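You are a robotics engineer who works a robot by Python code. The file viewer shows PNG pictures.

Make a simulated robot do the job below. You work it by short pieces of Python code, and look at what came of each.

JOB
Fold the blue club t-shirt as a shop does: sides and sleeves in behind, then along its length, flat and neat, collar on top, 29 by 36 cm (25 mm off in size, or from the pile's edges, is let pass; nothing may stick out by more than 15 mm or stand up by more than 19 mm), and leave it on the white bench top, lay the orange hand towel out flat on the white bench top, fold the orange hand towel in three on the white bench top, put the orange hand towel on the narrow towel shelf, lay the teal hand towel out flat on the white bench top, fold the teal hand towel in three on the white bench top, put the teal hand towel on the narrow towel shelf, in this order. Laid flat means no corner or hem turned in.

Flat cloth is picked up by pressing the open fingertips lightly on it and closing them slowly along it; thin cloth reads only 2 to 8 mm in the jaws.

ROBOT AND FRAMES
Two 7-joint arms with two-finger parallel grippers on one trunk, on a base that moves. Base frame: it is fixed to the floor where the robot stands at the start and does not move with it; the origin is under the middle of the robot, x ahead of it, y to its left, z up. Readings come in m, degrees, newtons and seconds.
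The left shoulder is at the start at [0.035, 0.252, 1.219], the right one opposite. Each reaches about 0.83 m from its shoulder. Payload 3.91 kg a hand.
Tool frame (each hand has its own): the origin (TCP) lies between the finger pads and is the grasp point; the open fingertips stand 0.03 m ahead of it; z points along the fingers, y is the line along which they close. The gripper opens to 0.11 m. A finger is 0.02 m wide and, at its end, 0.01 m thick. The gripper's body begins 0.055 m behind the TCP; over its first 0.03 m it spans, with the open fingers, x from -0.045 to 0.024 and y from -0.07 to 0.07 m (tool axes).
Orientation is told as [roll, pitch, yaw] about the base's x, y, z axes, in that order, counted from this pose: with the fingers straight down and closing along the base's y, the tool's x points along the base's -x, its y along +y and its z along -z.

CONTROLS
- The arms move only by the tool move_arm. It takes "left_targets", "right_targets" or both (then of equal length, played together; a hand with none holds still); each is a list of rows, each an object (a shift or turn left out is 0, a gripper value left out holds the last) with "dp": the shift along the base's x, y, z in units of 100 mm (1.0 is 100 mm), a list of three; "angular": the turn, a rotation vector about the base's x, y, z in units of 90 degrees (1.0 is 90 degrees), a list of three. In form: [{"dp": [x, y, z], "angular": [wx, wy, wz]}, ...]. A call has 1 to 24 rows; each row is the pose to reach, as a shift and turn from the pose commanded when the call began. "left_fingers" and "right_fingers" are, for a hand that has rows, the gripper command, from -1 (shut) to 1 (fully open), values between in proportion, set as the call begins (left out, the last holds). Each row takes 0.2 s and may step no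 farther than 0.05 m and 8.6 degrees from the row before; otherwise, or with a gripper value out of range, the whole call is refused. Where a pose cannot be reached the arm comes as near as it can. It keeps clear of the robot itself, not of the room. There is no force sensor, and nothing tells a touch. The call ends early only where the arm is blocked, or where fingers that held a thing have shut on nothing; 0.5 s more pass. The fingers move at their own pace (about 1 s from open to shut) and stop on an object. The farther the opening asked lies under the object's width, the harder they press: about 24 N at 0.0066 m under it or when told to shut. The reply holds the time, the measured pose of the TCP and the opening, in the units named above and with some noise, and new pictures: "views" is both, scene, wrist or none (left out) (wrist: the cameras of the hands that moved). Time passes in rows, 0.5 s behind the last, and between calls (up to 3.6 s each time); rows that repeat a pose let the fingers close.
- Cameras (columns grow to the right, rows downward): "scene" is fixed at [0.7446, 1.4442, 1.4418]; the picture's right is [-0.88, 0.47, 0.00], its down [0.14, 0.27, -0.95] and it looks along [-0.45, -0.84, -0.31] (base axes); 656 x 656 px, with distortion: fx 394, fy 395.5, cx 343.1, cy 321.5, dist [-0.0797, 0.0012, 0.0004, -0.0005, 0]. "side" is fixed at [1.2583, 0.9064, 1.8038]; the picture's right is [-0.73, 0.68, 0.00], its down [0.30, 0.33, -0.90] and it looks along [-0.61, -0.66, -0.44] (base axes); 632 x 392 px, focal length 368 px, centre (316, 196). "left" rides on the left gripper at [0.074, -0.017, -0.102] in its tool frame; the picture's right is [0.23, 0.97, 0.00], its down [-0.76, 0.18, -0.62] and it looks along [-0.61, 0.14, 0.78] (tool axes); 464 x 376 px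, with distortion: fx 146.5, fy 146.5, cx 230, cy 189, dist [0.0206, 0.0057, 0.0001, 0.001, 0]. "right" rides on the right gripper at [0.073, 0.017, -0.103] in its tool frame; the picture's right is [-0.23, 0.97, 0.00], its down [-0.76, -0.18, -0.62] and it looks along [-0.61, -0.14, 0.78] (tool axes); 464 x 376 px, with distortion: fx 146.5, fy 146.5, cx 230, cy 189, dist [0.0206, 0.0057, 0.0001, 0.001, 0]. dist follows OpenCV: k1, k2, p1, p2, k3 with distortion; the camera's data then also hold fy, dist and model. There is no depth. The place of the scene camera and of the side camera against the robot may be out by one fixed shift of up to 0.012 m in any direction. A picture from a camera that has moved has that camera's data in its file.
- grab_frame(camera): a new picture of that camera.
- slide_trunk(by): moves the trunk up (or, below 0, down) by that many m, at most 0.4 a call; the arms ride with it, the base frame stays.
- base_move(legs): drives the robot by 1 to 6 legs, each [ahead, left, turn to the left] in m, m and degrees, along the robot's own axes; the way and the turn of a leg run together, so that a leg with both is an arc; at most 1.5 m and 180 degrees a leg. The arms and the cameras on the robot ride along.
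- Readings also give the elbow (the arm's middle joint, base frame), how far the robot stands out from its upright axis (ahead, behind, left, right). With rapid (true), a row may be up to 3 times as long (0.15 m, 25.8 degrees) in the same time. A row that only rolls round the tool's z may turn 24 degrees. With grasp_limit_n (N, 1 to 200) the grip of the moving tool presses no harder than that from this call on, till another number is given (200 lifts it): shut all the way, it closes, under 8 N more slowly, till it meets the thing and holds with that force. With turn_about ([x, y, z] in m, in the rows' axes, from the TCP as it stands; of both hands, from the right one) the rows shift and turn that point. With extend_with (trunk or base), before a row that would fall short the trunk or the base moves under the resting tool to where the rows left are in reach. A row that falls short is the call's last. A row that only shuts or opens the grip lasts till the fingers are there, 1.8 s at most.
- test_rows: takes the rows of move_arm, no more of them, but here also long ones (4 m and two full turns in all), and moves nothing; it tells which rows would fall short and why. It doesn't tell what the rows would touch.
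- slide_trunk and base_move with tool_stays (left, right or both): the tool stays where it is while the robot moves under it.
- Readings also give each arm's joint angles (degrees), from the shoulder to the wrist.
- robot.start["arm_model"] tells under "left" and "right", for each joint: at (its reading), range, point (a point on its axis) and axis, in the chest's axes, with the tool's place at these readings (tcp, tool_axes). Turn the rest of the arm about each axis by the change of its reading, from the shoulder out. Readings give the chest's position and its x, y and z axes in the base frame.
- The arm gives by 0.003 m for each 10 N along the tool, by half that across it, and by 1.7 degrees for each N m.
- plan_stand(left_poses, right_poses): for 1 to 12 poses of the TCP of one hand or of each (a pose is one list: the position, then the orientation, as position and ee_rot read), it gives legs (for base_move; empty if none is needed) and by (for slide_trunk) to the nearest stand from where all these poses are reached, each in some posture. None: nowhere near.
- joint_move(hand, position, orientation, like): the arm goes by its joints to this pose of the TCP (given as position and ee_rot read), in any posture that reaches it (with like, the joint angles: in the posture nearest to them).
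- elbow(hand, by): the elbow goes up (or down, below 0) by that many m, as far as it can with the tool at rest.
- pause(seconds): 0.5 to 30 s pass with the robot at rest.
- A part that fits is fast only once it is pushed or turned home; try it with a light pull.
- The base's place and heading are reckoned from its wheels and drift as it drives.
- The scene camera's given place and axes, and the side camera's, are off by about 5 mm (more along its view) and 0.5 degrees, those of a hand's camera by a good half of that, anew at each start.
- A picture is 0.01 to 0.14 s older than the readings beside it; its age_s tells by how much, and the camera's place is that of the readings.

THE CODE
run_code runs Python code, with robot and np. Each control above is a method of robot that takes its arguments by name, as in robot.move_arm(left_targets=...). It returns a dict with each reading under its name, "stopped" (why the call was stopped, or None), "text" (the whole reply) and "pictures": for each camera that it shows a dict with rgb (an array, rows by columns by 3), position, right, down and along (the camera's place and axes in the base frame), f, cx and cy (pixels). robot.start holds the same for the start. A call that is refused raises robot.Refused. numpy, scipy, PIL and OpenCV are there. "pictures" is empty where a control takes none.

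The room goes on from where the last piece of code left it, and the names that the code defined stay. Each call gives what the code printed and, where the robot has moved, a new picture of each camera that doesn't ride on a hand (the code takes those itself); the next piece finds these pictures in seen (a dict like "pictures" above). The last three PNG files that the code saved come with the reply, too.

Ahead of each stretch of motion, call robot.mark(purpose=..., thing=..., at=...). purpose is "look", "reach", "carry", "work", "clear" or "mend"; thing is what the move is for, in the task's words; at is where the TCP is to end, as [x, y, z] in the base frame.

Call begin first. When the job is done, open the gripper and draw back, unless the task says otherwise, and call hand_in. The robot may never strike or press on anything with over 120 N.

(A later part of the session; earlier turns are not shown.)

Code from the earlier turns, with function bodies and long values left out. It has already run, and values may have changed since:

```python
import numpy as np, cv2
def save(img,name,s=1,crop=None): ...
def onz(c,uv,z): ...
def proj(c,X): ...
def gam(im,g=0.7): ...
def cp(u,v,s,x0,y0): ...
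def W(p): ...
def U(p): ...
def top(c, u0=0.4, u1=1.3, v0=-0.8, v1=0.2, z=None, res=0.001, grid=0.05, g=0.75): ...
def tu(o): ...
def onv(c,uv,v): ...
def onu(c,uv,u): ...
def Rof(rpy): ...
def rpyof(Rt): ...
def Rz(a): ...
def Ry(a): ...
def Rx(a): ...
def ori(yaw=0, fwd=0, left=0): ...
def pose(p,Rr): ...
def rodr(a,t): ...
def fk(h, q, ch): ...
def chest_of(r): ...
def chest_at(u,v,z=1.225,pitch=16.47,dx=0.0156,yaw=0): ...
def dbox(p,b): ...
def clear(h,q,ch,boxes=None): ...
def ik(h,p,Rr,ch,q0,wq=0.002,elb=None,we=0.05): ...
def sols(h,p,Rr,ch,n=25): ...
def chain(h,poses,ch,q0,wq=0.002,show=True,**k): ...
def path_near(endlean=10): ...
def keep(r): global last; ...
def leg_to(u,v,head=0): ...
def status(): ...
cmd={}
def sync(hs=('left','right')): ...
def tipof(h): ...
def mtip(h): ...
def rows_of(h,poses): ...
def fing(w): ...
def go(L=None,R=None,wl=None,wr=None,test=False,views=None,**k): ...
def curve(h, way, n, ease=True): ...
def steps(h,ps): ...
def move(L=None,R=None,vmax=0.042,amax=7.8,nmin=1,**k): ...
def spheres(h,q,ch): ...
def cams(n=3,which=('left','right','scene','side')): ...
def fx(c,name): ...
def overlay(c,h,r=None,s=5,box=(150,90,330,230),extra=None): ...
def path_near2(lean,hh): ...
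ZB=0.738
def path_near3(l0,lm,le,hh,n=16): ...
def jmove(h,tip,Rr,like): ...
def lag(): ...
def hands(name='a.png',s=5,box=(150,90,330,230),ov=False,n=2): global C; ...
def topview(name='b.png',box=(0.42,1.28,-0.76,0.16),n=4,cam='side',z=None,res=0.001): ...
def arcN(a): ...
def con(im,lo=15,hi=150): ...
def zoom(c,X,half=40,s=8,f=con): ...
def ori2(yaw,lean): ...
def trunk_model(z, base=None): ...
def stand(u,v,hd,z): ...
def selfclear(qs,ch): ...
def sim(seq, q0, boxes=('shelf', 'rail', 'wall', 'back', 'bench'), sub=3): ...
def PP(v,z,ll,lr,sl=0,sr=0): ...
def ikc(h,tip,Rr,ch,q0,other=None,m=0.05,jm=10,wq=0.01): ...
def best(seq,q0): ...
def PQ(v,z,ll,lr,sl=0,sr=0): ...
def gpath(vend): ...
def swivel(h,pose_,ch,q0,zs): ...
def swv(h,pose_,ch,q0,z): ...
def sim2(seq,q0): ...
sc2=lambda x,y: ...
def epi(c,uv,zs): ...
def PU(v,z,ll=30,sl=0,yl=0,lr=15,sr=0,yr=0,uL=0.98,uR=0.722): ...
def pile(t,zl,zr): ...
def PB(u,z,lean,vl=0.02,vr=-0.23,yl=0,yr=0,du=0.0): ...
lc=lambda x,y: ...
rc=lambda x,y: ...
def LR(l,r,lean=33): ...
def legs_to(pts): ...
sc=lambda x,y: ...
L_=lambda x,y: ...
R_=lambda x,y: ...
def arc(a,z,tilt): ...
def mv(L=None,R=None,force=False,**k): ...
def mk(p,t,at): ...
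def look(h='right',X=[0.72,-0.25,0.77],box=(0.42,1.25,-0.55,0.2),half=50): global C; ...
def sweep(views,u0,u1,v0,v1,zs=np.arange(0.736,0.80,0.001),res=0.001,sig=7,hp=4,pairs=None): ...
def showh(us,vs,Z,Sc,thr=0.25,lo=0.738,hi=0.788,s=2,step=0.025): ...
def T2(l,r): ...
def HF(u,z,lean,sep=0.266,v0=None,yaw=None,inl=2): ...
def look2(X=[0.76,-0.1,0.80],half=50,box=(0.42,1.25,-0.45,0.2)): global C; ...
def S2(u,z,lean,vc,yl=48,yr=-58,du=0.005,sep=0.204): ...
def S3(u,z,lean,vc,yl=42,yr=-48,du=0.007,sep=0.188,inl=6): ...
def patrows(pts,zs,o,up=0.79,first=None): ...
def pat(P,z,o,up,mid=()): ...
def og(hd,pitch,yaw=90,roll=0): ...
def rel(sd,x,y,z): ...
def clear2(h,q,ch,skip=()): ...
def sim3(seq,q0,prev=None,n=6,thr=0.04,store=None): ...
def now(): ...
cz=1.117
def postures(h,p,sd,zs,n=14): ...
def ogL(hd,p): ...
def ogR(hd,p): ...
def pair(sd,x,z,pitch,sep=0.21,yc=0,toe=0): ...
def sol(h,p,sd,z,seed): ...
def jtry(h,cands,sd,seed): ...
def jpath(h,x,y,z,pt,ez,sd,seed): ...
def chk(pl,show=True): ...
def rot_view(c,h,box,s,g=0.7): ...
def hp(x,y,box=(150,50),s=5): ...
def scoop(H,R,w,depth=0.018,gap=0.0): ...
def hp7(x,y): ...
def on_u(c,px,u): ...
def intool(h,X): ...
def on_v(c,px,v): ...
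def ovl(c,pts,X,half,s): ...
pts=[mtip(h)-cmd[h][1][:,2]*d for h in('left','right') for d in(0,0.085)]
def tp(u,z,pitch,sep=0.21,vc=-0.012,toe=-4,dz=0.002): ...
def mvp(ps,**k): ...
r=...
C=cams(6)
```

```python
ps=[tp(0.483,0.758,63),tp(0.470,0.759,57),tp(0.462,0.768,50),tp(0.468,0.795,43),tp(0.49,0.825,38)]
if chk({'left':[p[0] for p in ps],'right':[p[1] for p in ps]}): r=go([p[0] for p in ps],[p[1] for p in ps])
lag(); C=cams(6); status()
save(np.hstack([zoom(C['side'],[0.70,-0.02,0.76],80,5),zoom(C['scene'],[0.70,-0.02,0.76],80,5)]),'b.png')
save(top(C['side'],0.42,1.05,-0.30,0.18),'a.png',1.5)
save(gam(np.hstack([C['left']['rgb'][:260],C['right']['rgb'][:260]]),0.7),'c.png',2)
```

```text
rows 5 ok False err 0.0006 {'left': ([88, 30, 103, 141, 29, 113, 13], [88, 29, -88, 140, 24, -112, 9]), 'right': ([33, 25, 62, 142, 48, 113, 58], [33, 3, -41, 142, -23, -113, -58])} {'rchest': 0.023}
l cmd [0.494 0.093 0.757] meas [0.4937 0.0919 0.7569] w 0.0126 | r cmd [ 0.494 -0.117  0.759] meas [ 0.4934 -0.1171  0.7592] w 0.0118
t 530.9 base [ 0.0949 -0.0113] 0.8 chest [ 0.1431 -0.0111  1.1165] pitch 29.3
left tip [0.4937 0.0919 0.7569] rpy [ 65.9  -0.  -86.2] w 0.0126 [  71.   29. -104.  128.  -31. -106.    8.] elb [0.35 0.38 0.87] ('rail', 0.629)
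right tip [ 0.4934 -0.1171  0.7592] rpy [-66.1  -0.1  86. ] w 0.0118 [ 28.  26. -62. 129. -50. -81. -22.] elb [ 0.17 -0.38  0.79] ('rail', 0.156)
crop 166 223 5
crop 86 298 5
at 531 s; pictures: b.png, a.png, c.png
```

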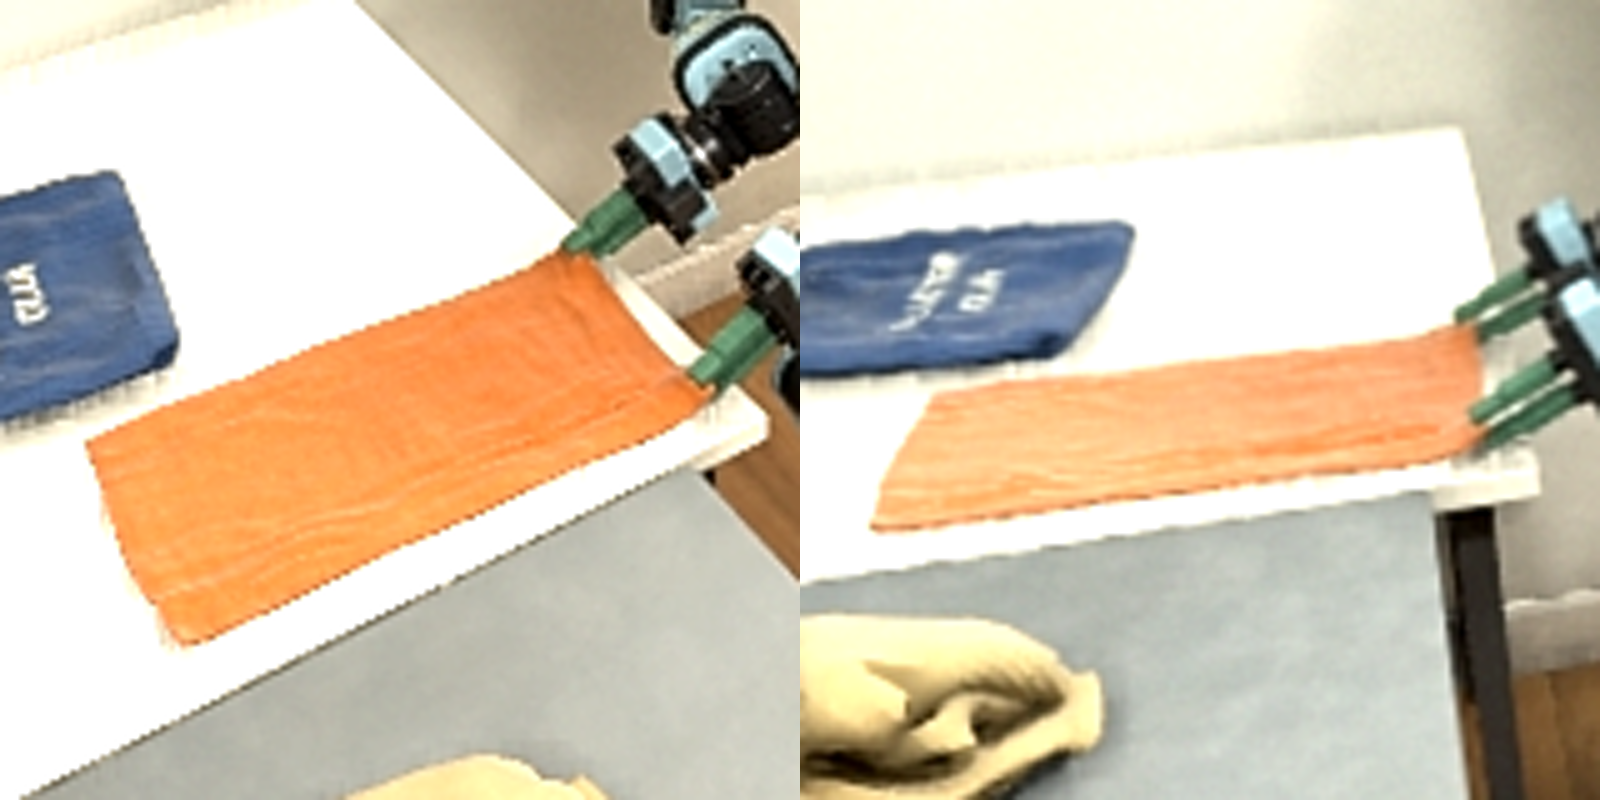

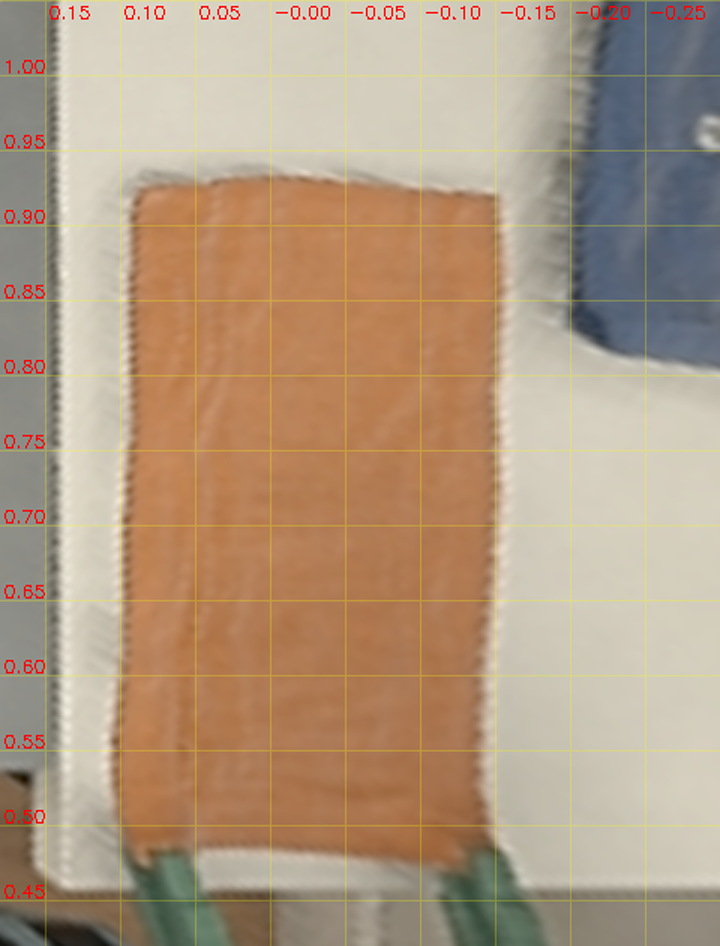

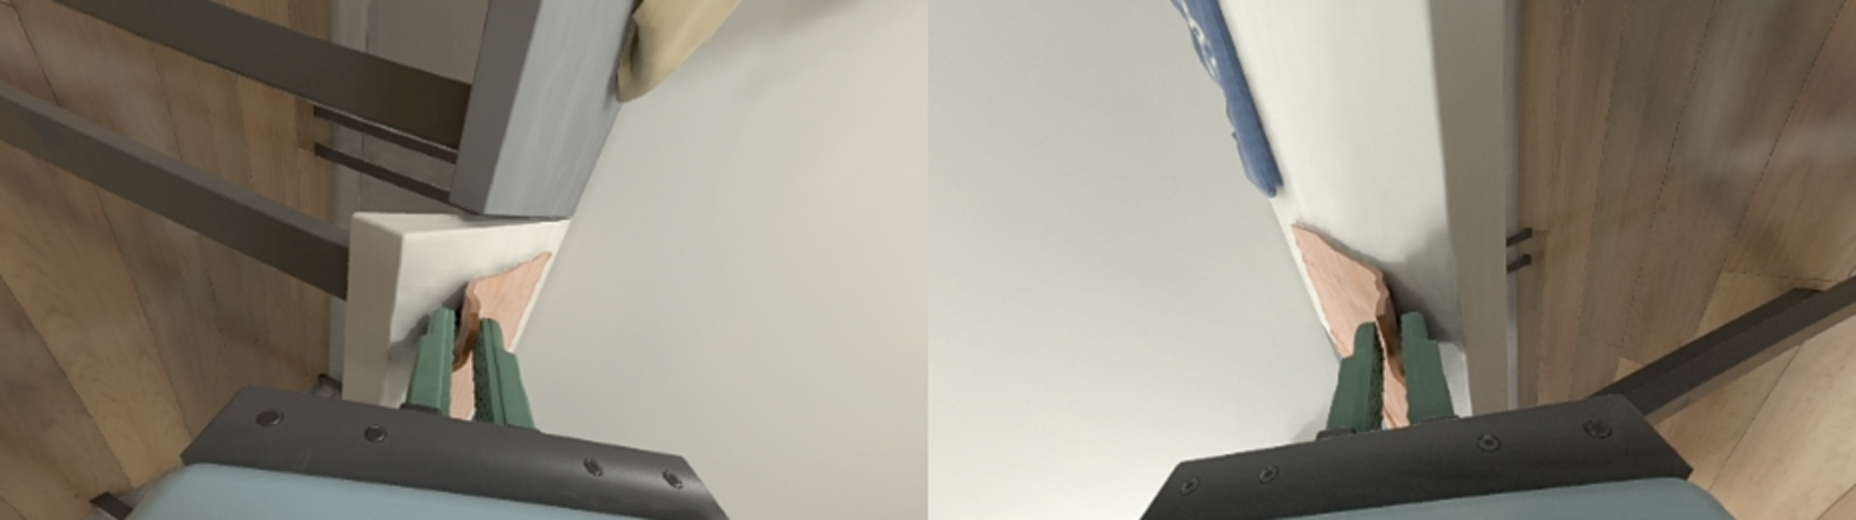

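```python
q0,pv=now(); S_=pv[0]
Fs=(0.335,-0.168,4,cz); Ms=(0.25,-0.125,2,cz)
def tq(u,z,pitch,sep=0.21,vc=-0.012,toe=0,dz=0.002): return tp(u,z,pitch,sep,vc,toe,dz)
seq=[(S_,*tq(0.468,0.760,66,0.245,toe=6)),(S_,*tq(0.47,0.785,66,0.27,toe=12)),(S_,*tq(0.56,0.84,55,0.26,toe=10)),
 (S_,*tq(0.68,0.86,30,0.22,vc=0.05),{'left':1.08,'right':1.08}),(S_,*tq(0.66,0.86,5,0.215,vc=0.09)),(Ms,None,None),(Fs,None,None),
 (Fs,*tq(0.915,0.742,-3,0.214,vc=-0.03))]
_=sim3(seq,q0,pv,n=4)
```

```text
(0.095, -0.011, 0.8, 1.117) [0.47 0.11 0.76] [ 0.47 -0.13  0.76]  {'rchest': 0.039}
       l [  72   38 -112  135  -37  -98    8] j6 97-104 j4<135 [0.34 0.43 0.9 ] r [ 25  38 -64 136 -48 -73 -20] j6 72-79 j4<136 [ 0.17 -0.45  0.83]
(0.095, -0.011, 0.8, 1.117) [0.47 0.12 0.78] [ 0.47 -0.15  0.79]  {}
       l [  77   45 -113  141  -36  -90    6] j6 90-96 j4<141 [0.34 0.46 0.93] r [ 42  49 -77 142 -41 -76 -12] j6 69-75 j4<141 [ 0.23 -0.49  0.88]
(0.095, -0.011, 0.8, 1.117) [0.56 0.12 0.84] [ 0.56 -0.14  0.84] ERR 0.007 {}
       l [ 80  45 -83 139   2 -86 -11] j6 85-87 j4<141 [0.36 0.46 0.95] r [ 136   26 -143  141   10  -80   42] j6 80-96 j4<141 [ 0.47 -0.39  1.18]
(0.095, -0.011, 0.8, 1.117) [0.68 0.16 0.86] [ 0.68 -0.06  0.86]  {}
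       l [113  39 -93 108  55 -75 -16] j6 75-87 j4<134 [0.43 0.43 1.08] r [114  22 -94 100  55 -81  -7] j6 56-80 j4<133 [ 0.48 -0.36  1.08]
(0.095, -0.011, 0.8, 1.117) [0.66 0.2  0.86] [ 0.66 -0.02  0.86]  {}
       l [115  38 -89  93  83 -85 -36] j6 76-85 j4<105 [0.44 0.43 1.09] r [113  11 -87  78  80 -89 -22] j6 82-89 j4<95 [ 0.5  -0.29  1.08]
(0.25, -0.125, 2.0, 1.117) [0.81 0.1  0.86] [ 0.82 -0.12  0.86]  {}
       l [115  38 -89  93  83 -85 -36] j6 85-85 j4<92 [0.58 0.32 1.09] r [113  11 -87  78  80 -89 -22] j6 89-89 j4<77 [ 0.66 -0.4   1.08]
(0.335, -0.168, 4.0, 1.117) [0.89 0.07 0.86] [ 0.9  -0.14  0.86]  {}
       l [115  38 -89  93  83 -85 -36] j6 85-85 j4<92 [0.65 0.29 1.09] r [113  11 -87  78  80 -89 -22] j6 89-89 j4<77 [ 0.75 -0.42  1.08]
(0.335, -0.168, 4.0, 1.117) [0.92 0.08 0.74] [ 0.92 -0.14  0.74]  {}
       l [105  28 -93  69  84 -80 -52] j6 79-83 j4<87 [0.67 0.24 1.03] r [103   2 -90  55  80 -83 -33] j6 82-87 j4<73 [ 0.74 -0.38  1.02]
at 531 s; pictures: none, as the robot has not moved
```

```python
ps=[tq(0.482,0.758,66,0.225,toe=0),tq(0.469,0.759,66,0.245,toe=2),tq(0.470,0.772,68,0.27,toe=4),tq(0.50,0.788,68,0.27,toe=4),tq(0.545,0.80,66,0.265,toe=4),tq(0.59,0.815,62,0.255,vc=-0.005,toe=3),tq(0.63,0.83,56,0.245,vc=0.005,toe=2),tq(0.665,0.845,49,0.235,vc=0.02,toe=1),tq(0.69,0.855,42,0.225,vc=0.035)]
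if chk({'left':[p[0] for p in ps],'right':[p[1] for p in ps]}): r=go([p[0] for p in ps],[p[1] for p in ps])
lag(); C=cams(6); status()
save(np.hstack([zoom(C['side'],[0.70,-0.02,0.76],80,5),zoom(C['scene'],[0.70,-0.02,0.76],80,5)]),'b.png')
save(top(C['side'],0.42,1.05,-0.30,0.18),'a.png',1.5)
save(gam(np.hstack([C['left']['rgb'][:260],C['right']['rgb'][:260]]),0.7),'c.png',2)
```

```text
rows 9 ok True err 0.0 {'left': ([101, 41, 111, 137, 39, 103, 14], [101, 39, -83, 112, 34, -79, -14]), 'right': ([69, 39, 63, 138, 50, 98, 44], [69, 10, -44, 107, 6, -98, -44])} {'lbenchH': 0.034, 'rbenchH': 0.036, 'rchest': 0.038}
Traceback (most recent call last):
  File "code258", line 2, in <module>
    if chk({'left':[p[0] for p in ps],'right':[p[1] for p in ps]}): r=go([p[0] for p in ps],[p[1] for p in ps])
                                                                      ~~^^^^^^^^^^^^^^^^^^^^^^^^^^^^^^^^^^^^^^^
  File "code14", line 25, in go
    r=keep(robot.move_arm(**a,**k))
           ~~~~~~~~~~~~~~^^^^^^^^^
Refused: row 6 steps farther than a row can; nothing moved
at 531 s; pictures: scene, side
```

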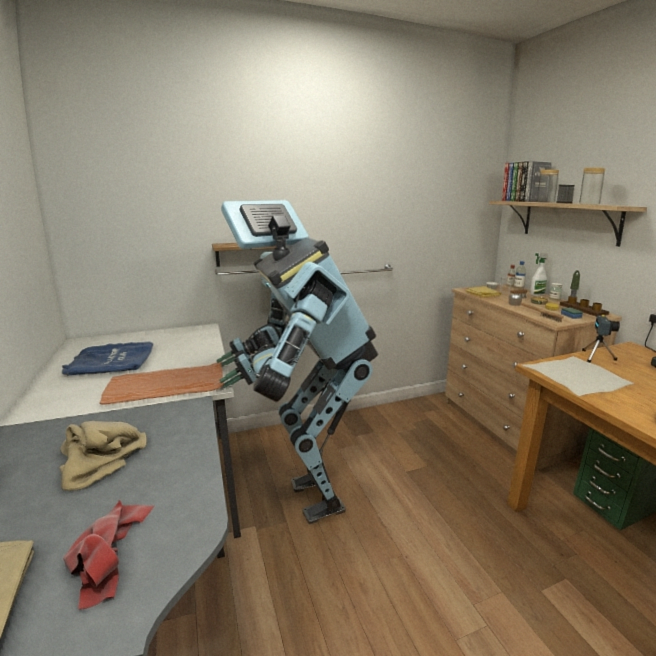

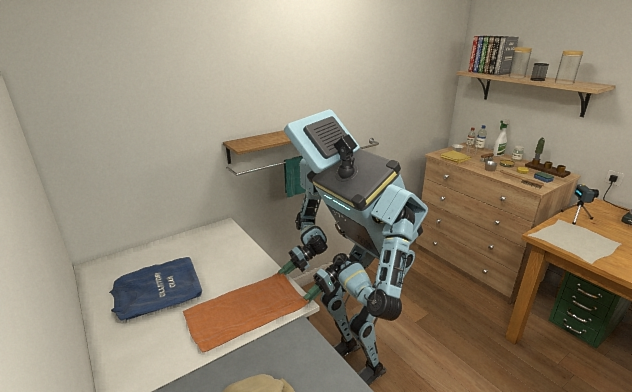

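```python
def gop(ps,**k):
    pl={'left':[p[0] for p in ps],'right':[p[1] for p in ps]}
    if chk(pl): return go(pl['left'],pl['right'],**k)
    print('NOT RUN')
WD=[tq(0.482,0.758,66,0.225,toe=0),tq(0.469,0.759,66,0.245,toe=2),tq(0.470,0.772,68,0.27,toe=4),tq(0.50,0.788,68,0.27,toe=4),tq(0.54,0.80,66,0.265,toe=4),tq(0.578,0.812,63,0.258,vc=-0.006,toe=3),tq(0.614,0.824,58,0.25,vc=0.002,toe=2),tq(0.646,0.836,53,0.24,vc=0.012,toe=1),tq(0.674,0.847,47,0.232,vc=0.024),tq(0.695,0.855,41,0.225,vc=0.036)]
r=gop(WD)
lag(); C=cams(6); status()
save(np.hstack([zoom(C['side'],[0.70,-0.02,0.76],80,5),zoom(C['scene'],[0.70,-0.02,0.76],80,5)]),'b.png')
save(top(C['side'],0.42,1.05,-0.30,0.18),'a.png',1.5)
save(gam(np.hstack([C['left']['rgb'][:260],C['right']['rgb'][:260]]),0.7),'c.png',2)
```

```text
rows 10 ok True err 0.0 {'left': ([101, 41, 111, 137, 39, 103, 16], [101, 39, -83, 111, 36, -78, -16]), 'right': ([70, 39, 63, 138, 50, 98, 44], [70, 10, -44, 105, 6, -98, -44])} {'lbenchH': 0.036, 'rbenchH': 0.038, 'rchest': 0.038}
l cmd [0.695  0.1485 0.855 ] meas [0.6942 0.1481 0.8557] w 0.0126 | r cmd [ 0.695  -0.0765  0.857 ] meas [ 0.6949 -0.0766  0.8574] w 0.0118
t 533.6 base [ 0.0948 -0.0113] 0.8 chest [ 0.1429 -0.0111  1.1166] pitch 29.2
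left tip [0.6942 0.1481 0.8557] rpy [ 40.9  -0.1 -90.2] w 0.0126 [102.  39. -84. 111.  37. -78. -15.] elb [0.42 0.43 1.03] ('back', 0.554)
right tip [ 0.6949 -0.0766  0.8574] rpy [-40.9  -0.1  89.8] w 0.0118 [ 70.   9. -43. 105.   6. -99. -44.] elb [ 0.4  -0.29  0.87] ('shelf', 0.208)
crop 166 223 5
crop 86 298 5
at 534 s; pictures: scene, side, b.png, a.png, c.png
```

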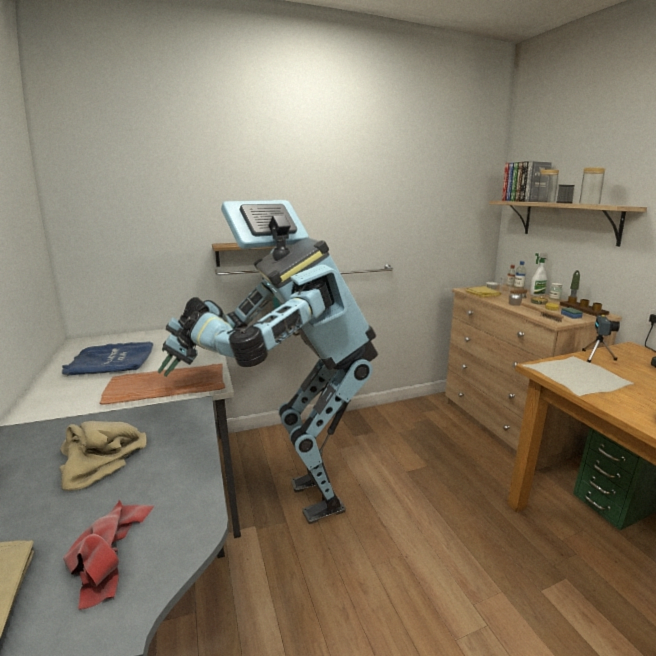

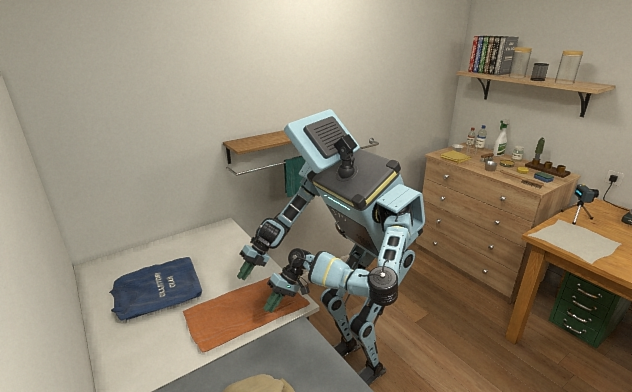

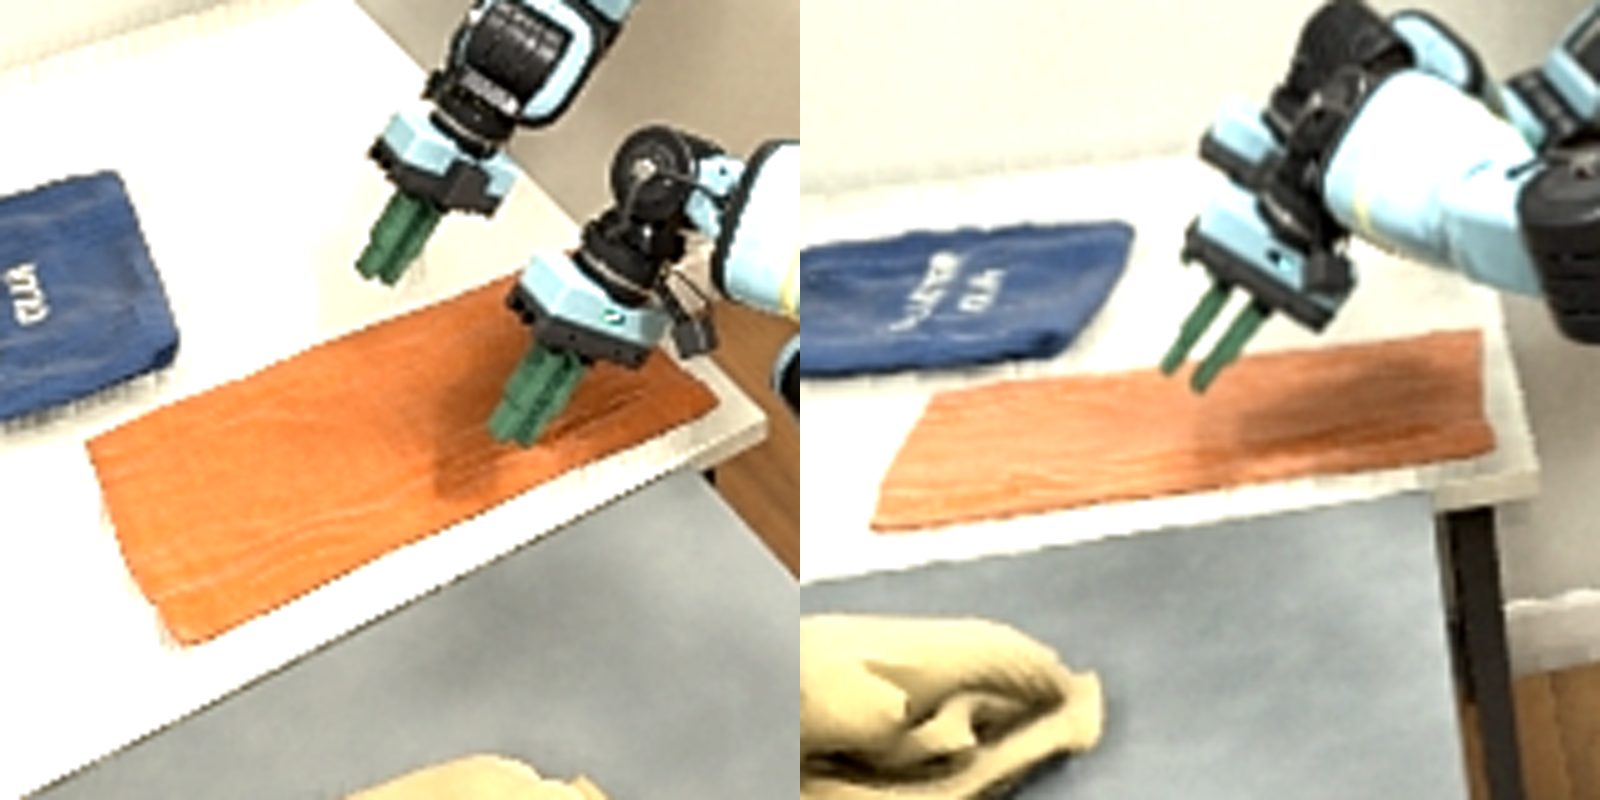

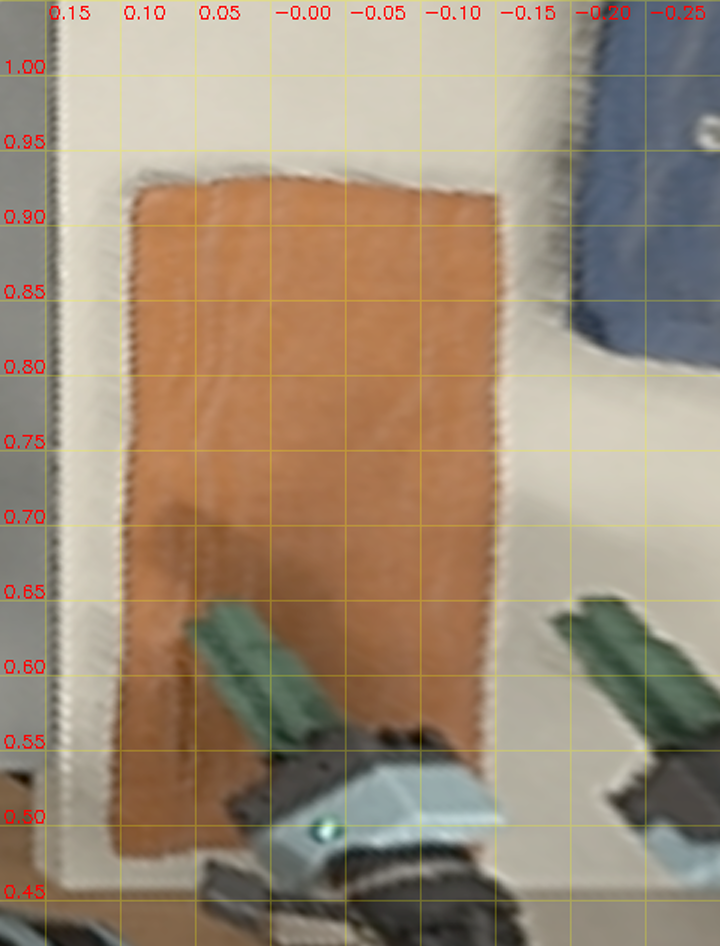

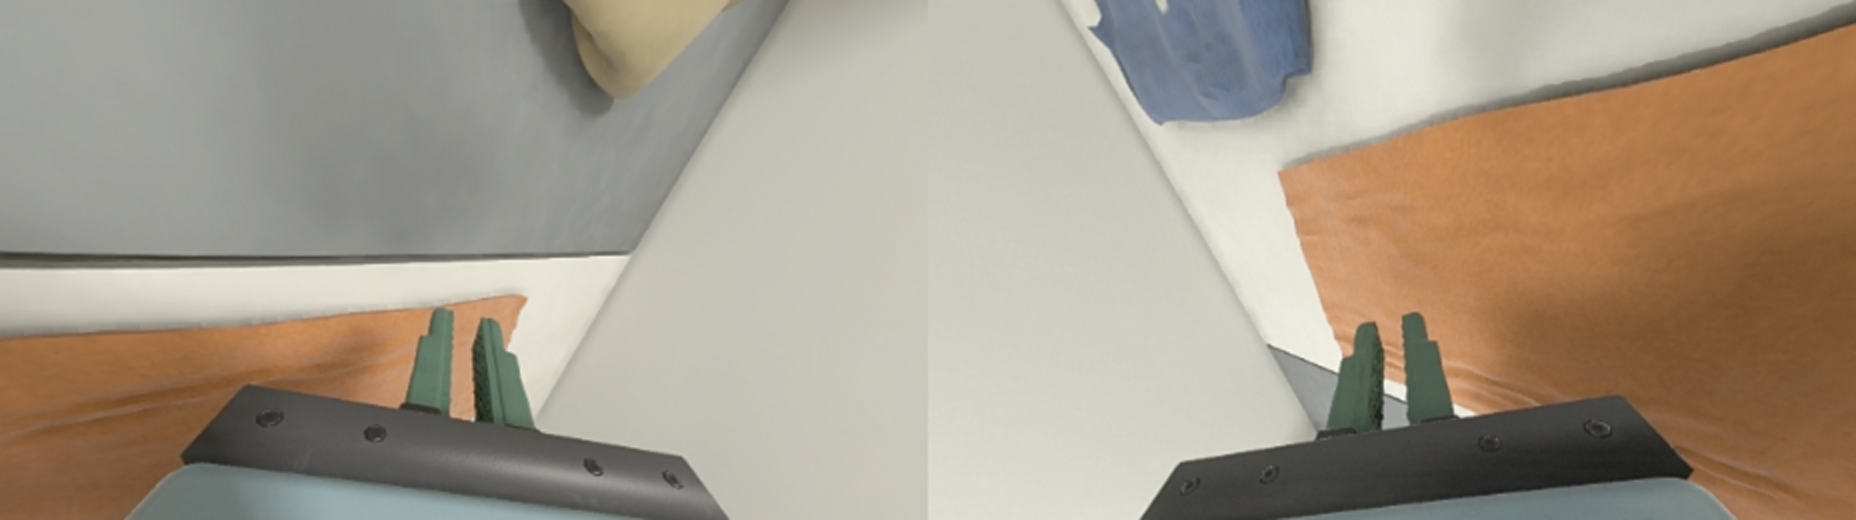

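```python
mk('reach','orange hand towel (far corners)',[0.915,-0.03,0.80])
r=keep(robot.elbow(hand='right',by=0.20)); sync(['right']); status()
q0,pv=now(); S_=pv[0]
p1=tq(0.66,0.85,3,0.215,vc=0.085)
q1,pv1=sim3([(S_,*p1),(Ms,None,None),(Fs,None,None),(Fs,*tq(0.915,0.742,-3,0.214,vc=-0.03))],q0,pv,n=4)
```

```text
t 535.5 base [ 0.0949 -0.0113] 0.8 chest [ 0.1428 -0.0112  1.1172] pitch 29.2
left tip [0.6942 0.1483 0.8554] rpy [ 40.9   0.  -90.1] w 0.0126 [102.  39. -84. 111.  36. -78. -15.] elb [0.42 0.43 1.03] ('back', 0.554)
right tip [ 0.6941 -0.0768  0.8566] rpy [-40.8   0.1  89.9] w 0.0118 [112.  25. -96. 105.  40. -79.  -2.] elb [ 0.48 -0.37  1.07] ('shelf', 0.133)
(0.095, -0.011, 0.8, 1.117) [0.66 0.19 0.85] [ 0.66 -0.02  0.85]  {}
       l [106  36 -78  90  77 -93 -38] j6 79-92 j4<107 [0.44 0.42 1.05] r [111  11 -85  76  80 -90 -24] j6 80-90 j4<100 [ 0.5  -0.29  1.07]
(0.25, -0.125, 2.0, 1.117) [0.81 0.09 0.85] [ 0.82 -0.12  0.85]  {}
       l [106  36 -78  90  77 -93 -38] j6 92-92 j4<90 [0.58 0.31 1.05] r [111  11 -85  76  80 -90 -24] j6 90-90 j4<76 [ 0.66 -0.4   1.07]
(0.335, -0.168, 4.0, 1.117) [0.89 0.07 0.85] [ 0.9  -0.15  0.85]  {}
       l [106  36 -78  90  77 -93 -38] j6 92-92 j4<90 [0.65 0.28 1.05] r [111  11 -85  76  80 -90 -24] j6 90-90 j4<76 [ 0.75 -0.42  1.07]
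(0.335, -0.168, 4.0, 1.117) [0.92 0.08 0.74] [ 0.92 -0.14  0.74]  {}
       l [ 99  28 -82  69  76 -85 -53] j6 85-90 j4<85 [0.67 0.24 1.01] r [102   2 -88  55  79 -83 -33] j6 83-88 j4<72 [ 0.74 -0.38  1.02]
at 536 s; pictures: scene, side
```

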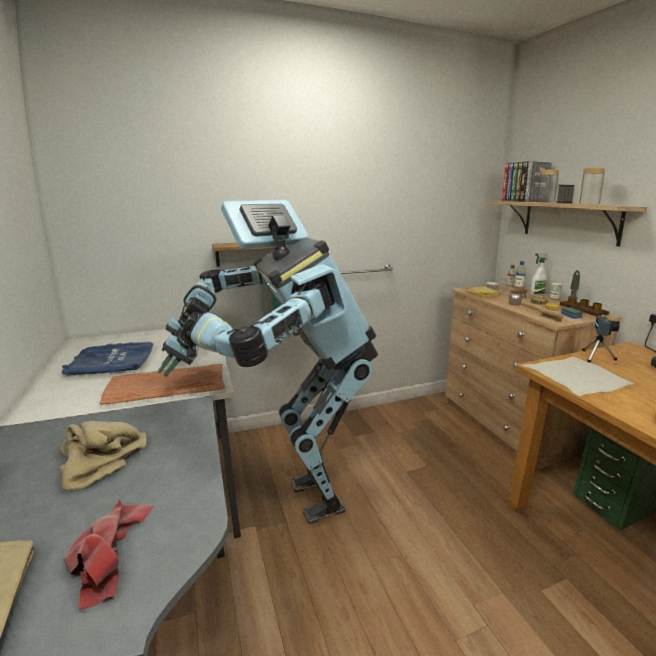

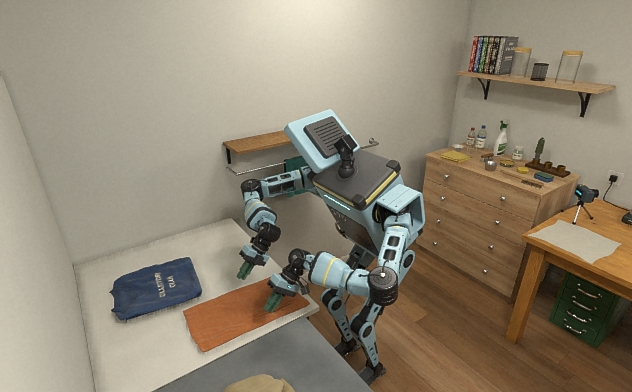

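```python
p1=tq(0.67,0.83,2,0.215,vc=0.085,toe=3.2*0)
p1=((p1[0][0],ogL(-4,2)),(p1[1][0],ogR(-4,2)))
r=mv(L=[p1[0]],R=[p1[1]],wl=0.032,wr=0.032)
if r:
    r=keep(robot.base_move(legs=legs_to([Ms[:3],Fs[:3]]))); sync(); print(r['stopped']); status()
    B1=cams(6)
    bt=(0.80,1.0,-0.22,0.16)
    save(np.hstack([top(B1[h],*bt,z=0.7415,res=0.0005,grid=0.02) for h in('left','right')]),'a.png',1.2)
    save(gam(np.hstack([B1['left']['rgb'][:260],B1['right']['rgb'][:260]]),0.7),'c.png',2)
```

```text
rows 6 ok True err 0.0 {'left': ([106, 39, 83, 109, 77, 91, 45], [106, 34, -79, 86, 77, -91, -45]), 'right': ([112, 23, 95, 102, 79, 89, 24], [110, 9, -85, 71, 79, -89, -24])} {}
None
t 539.9 base [ 0.3311 -0.1625] 3.6 chest [ 0.3828 -0.1607  1.116 ] pitch 29.3
left tip [0.8975 0.069  0.8304] rpy [  2.1   0.  -91.2] w 0.0314 [106.  34. -79.  86.  77. -91. -44.] elb [0.66 0.27 1.04] ('back', 0.275)
right tip [ 0.9095 -0.1443  0.8323] rpy [-2.2 -0.2 88.8] w 0.0318 [111.   9. -87.  71.  80. -88. -23.] elb [ 0.75 -0.41  1.06] ('shelf', 0.067)
at 540 s; pictures: scene, side, a.png, c.png
```

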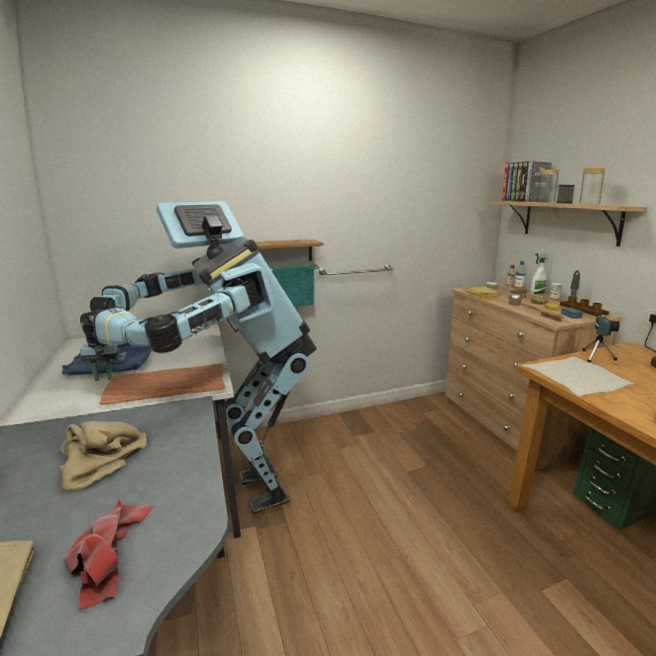

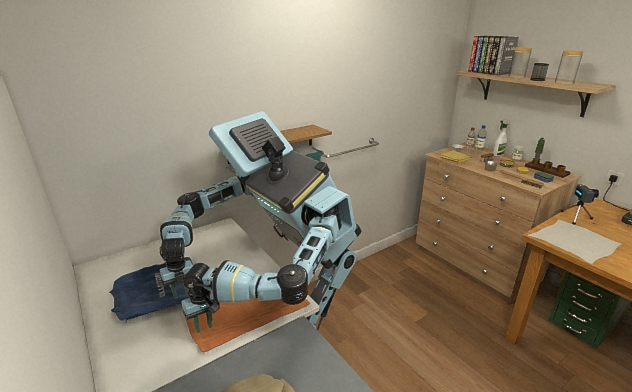

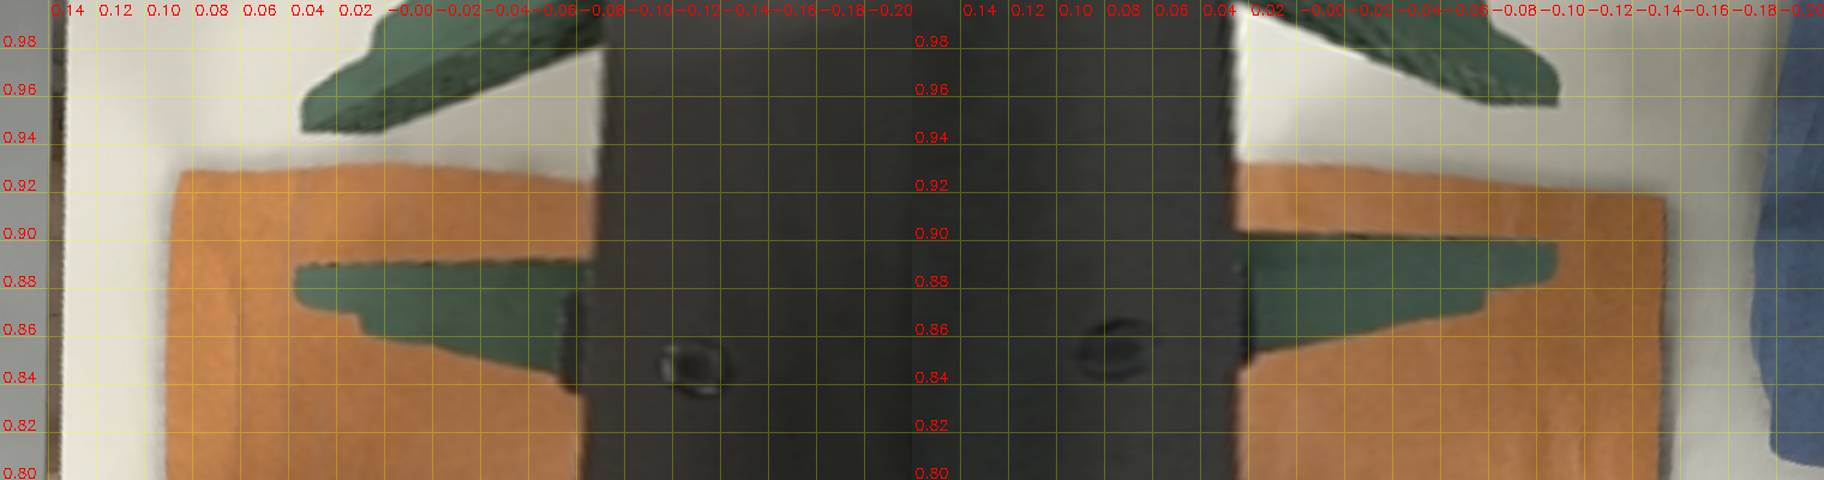

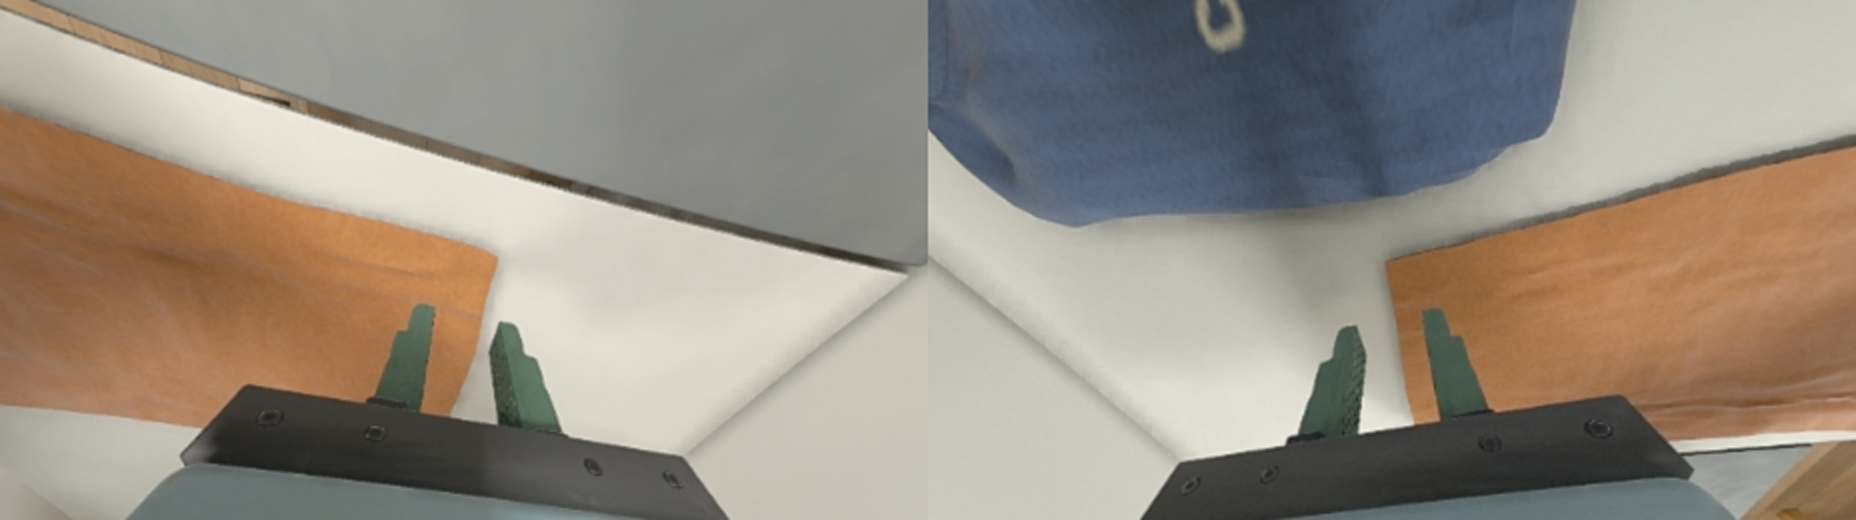

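```python
RL,RR=ogL(0,-2.5),ogR(-3,-2.5); w0=0.034
eL,eR=np.array([0.929,0.069]),np.array([0.9185,-0.137])
cL,cR=eL+[-0.005,0],eR+[-0.005,0]
r=mv(L=[([*cL,0.77],RL),([*cL,0.7385],RL)],R=[([*cR,0.772],RR),([*cR,0.7412],RR)],vmax=0.028,wl=w0,wr=w0)
lag(); C=cams(4)
def hv(C,name='a.png'): save(np.hstack([rot_view(C[h],h,(170,100,300,220),7) for h in('left','right')]),name)
hv(C)
```

```text
rows 5 ok True err 0.0 {'left': ([105, 32, 82, 81, 77, 90, 54], [100, 25, -82, 66, 76, -84, -54]), 'right': ([110, 8, 89, 68, 80, 88, 30], [103, 3, -89, 56, 79, -82, -30])} {}
l cmd [0.924  0.069  0.7385] meas [0.9235 0.0692 0.741 ] w 0.0348 | r cmd [ 0.9135 -0.137   0.7412] meas [ 0.913  -0.137   0.7435] w 0.0348
at 541 s; pictures: scene, side, a.png
```

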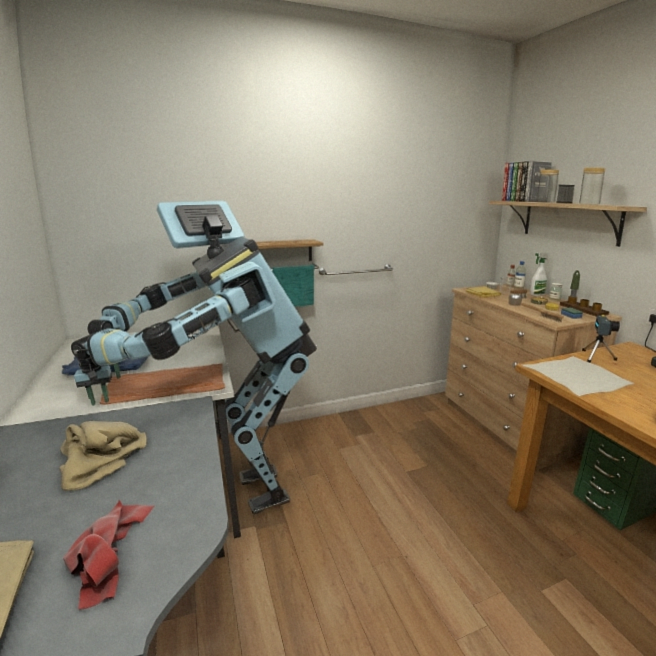

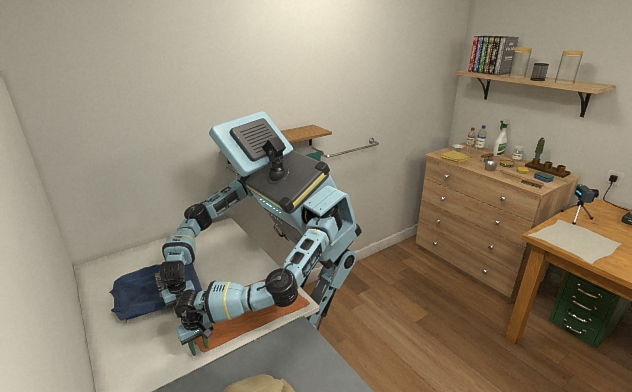

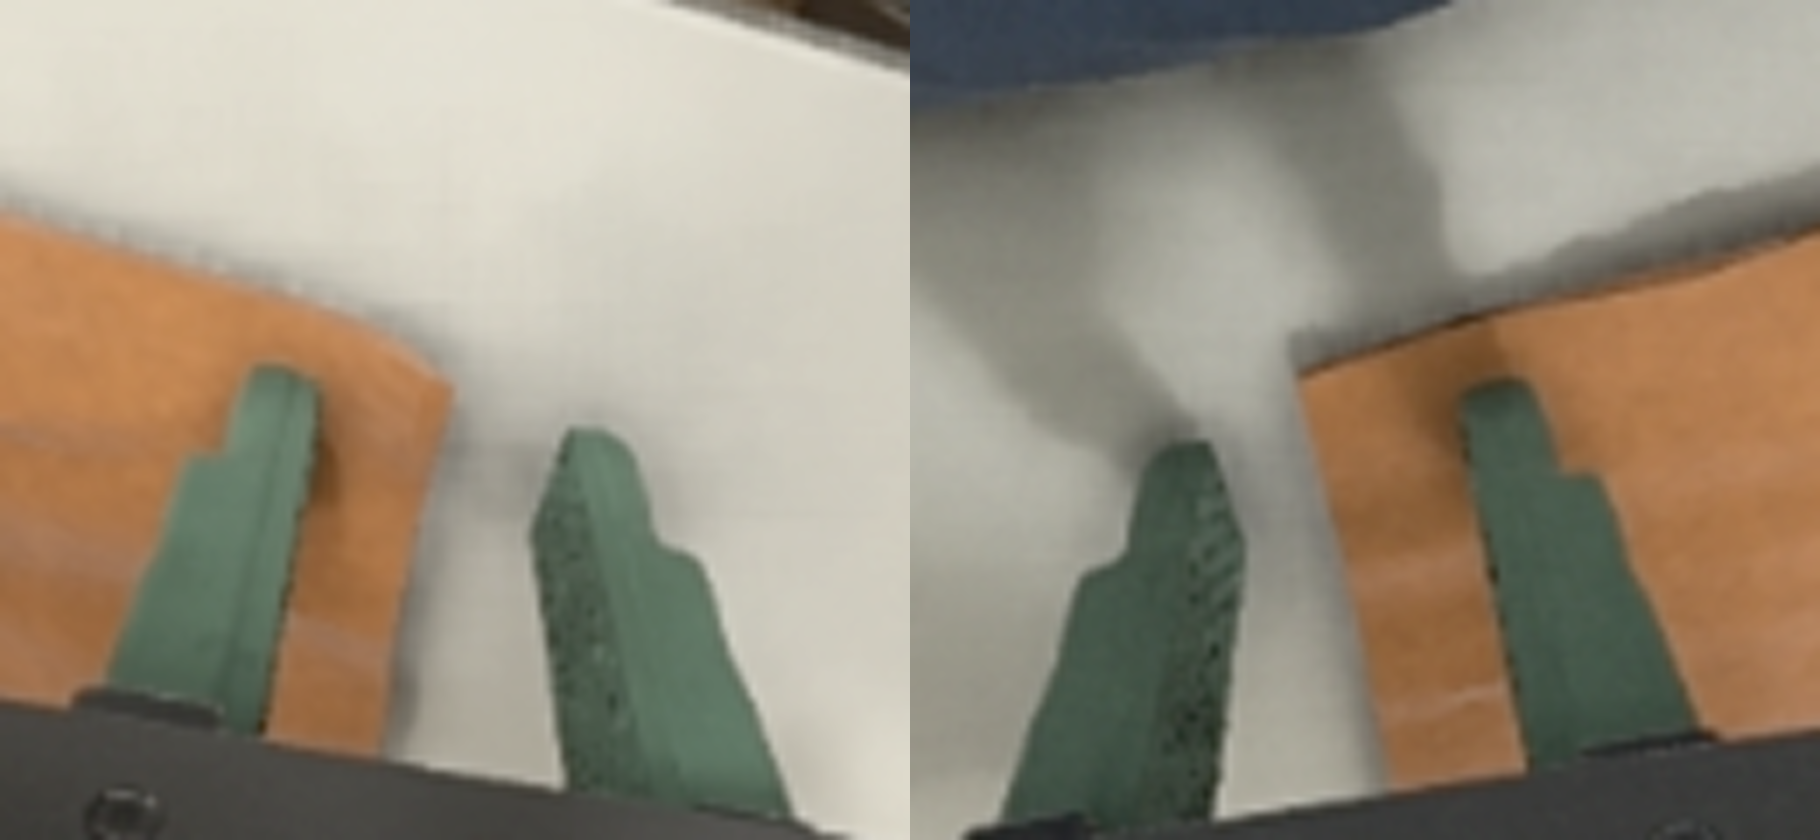

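```python
def pinch(cL,cR,zL,zR,RL,RR,w0,steps=((0.023,0.005),(0.013,0.010),(0.0,0.0145))):
    for w,sh in steps:
        n=2 if w==0 else 1
        r=go([([cL[0]-sh,cL[1],zL],RL)]*n,[([cR[0]-sh,cR[1],zR],RR)]*n,wl=w,wr=w)
    return r
RL,RR=ogL(0,-6),ogR(-3,-6)
r=pinch(cL,cR,0.7385,0.7412,RL,RR,w0)
lag(); C=cams(4); hv(C)
```

```text
l cmd [0.9095 0.069  0.7385] meas [0.9101 0.0684 0.7421] w 0.0059 | r cmd [ 0.899  -0.137   0.7412] meas [ 0.8994 -0.1368  0.7451] w 0.0059
at 544 s; pictures: scene, side, a.png
```

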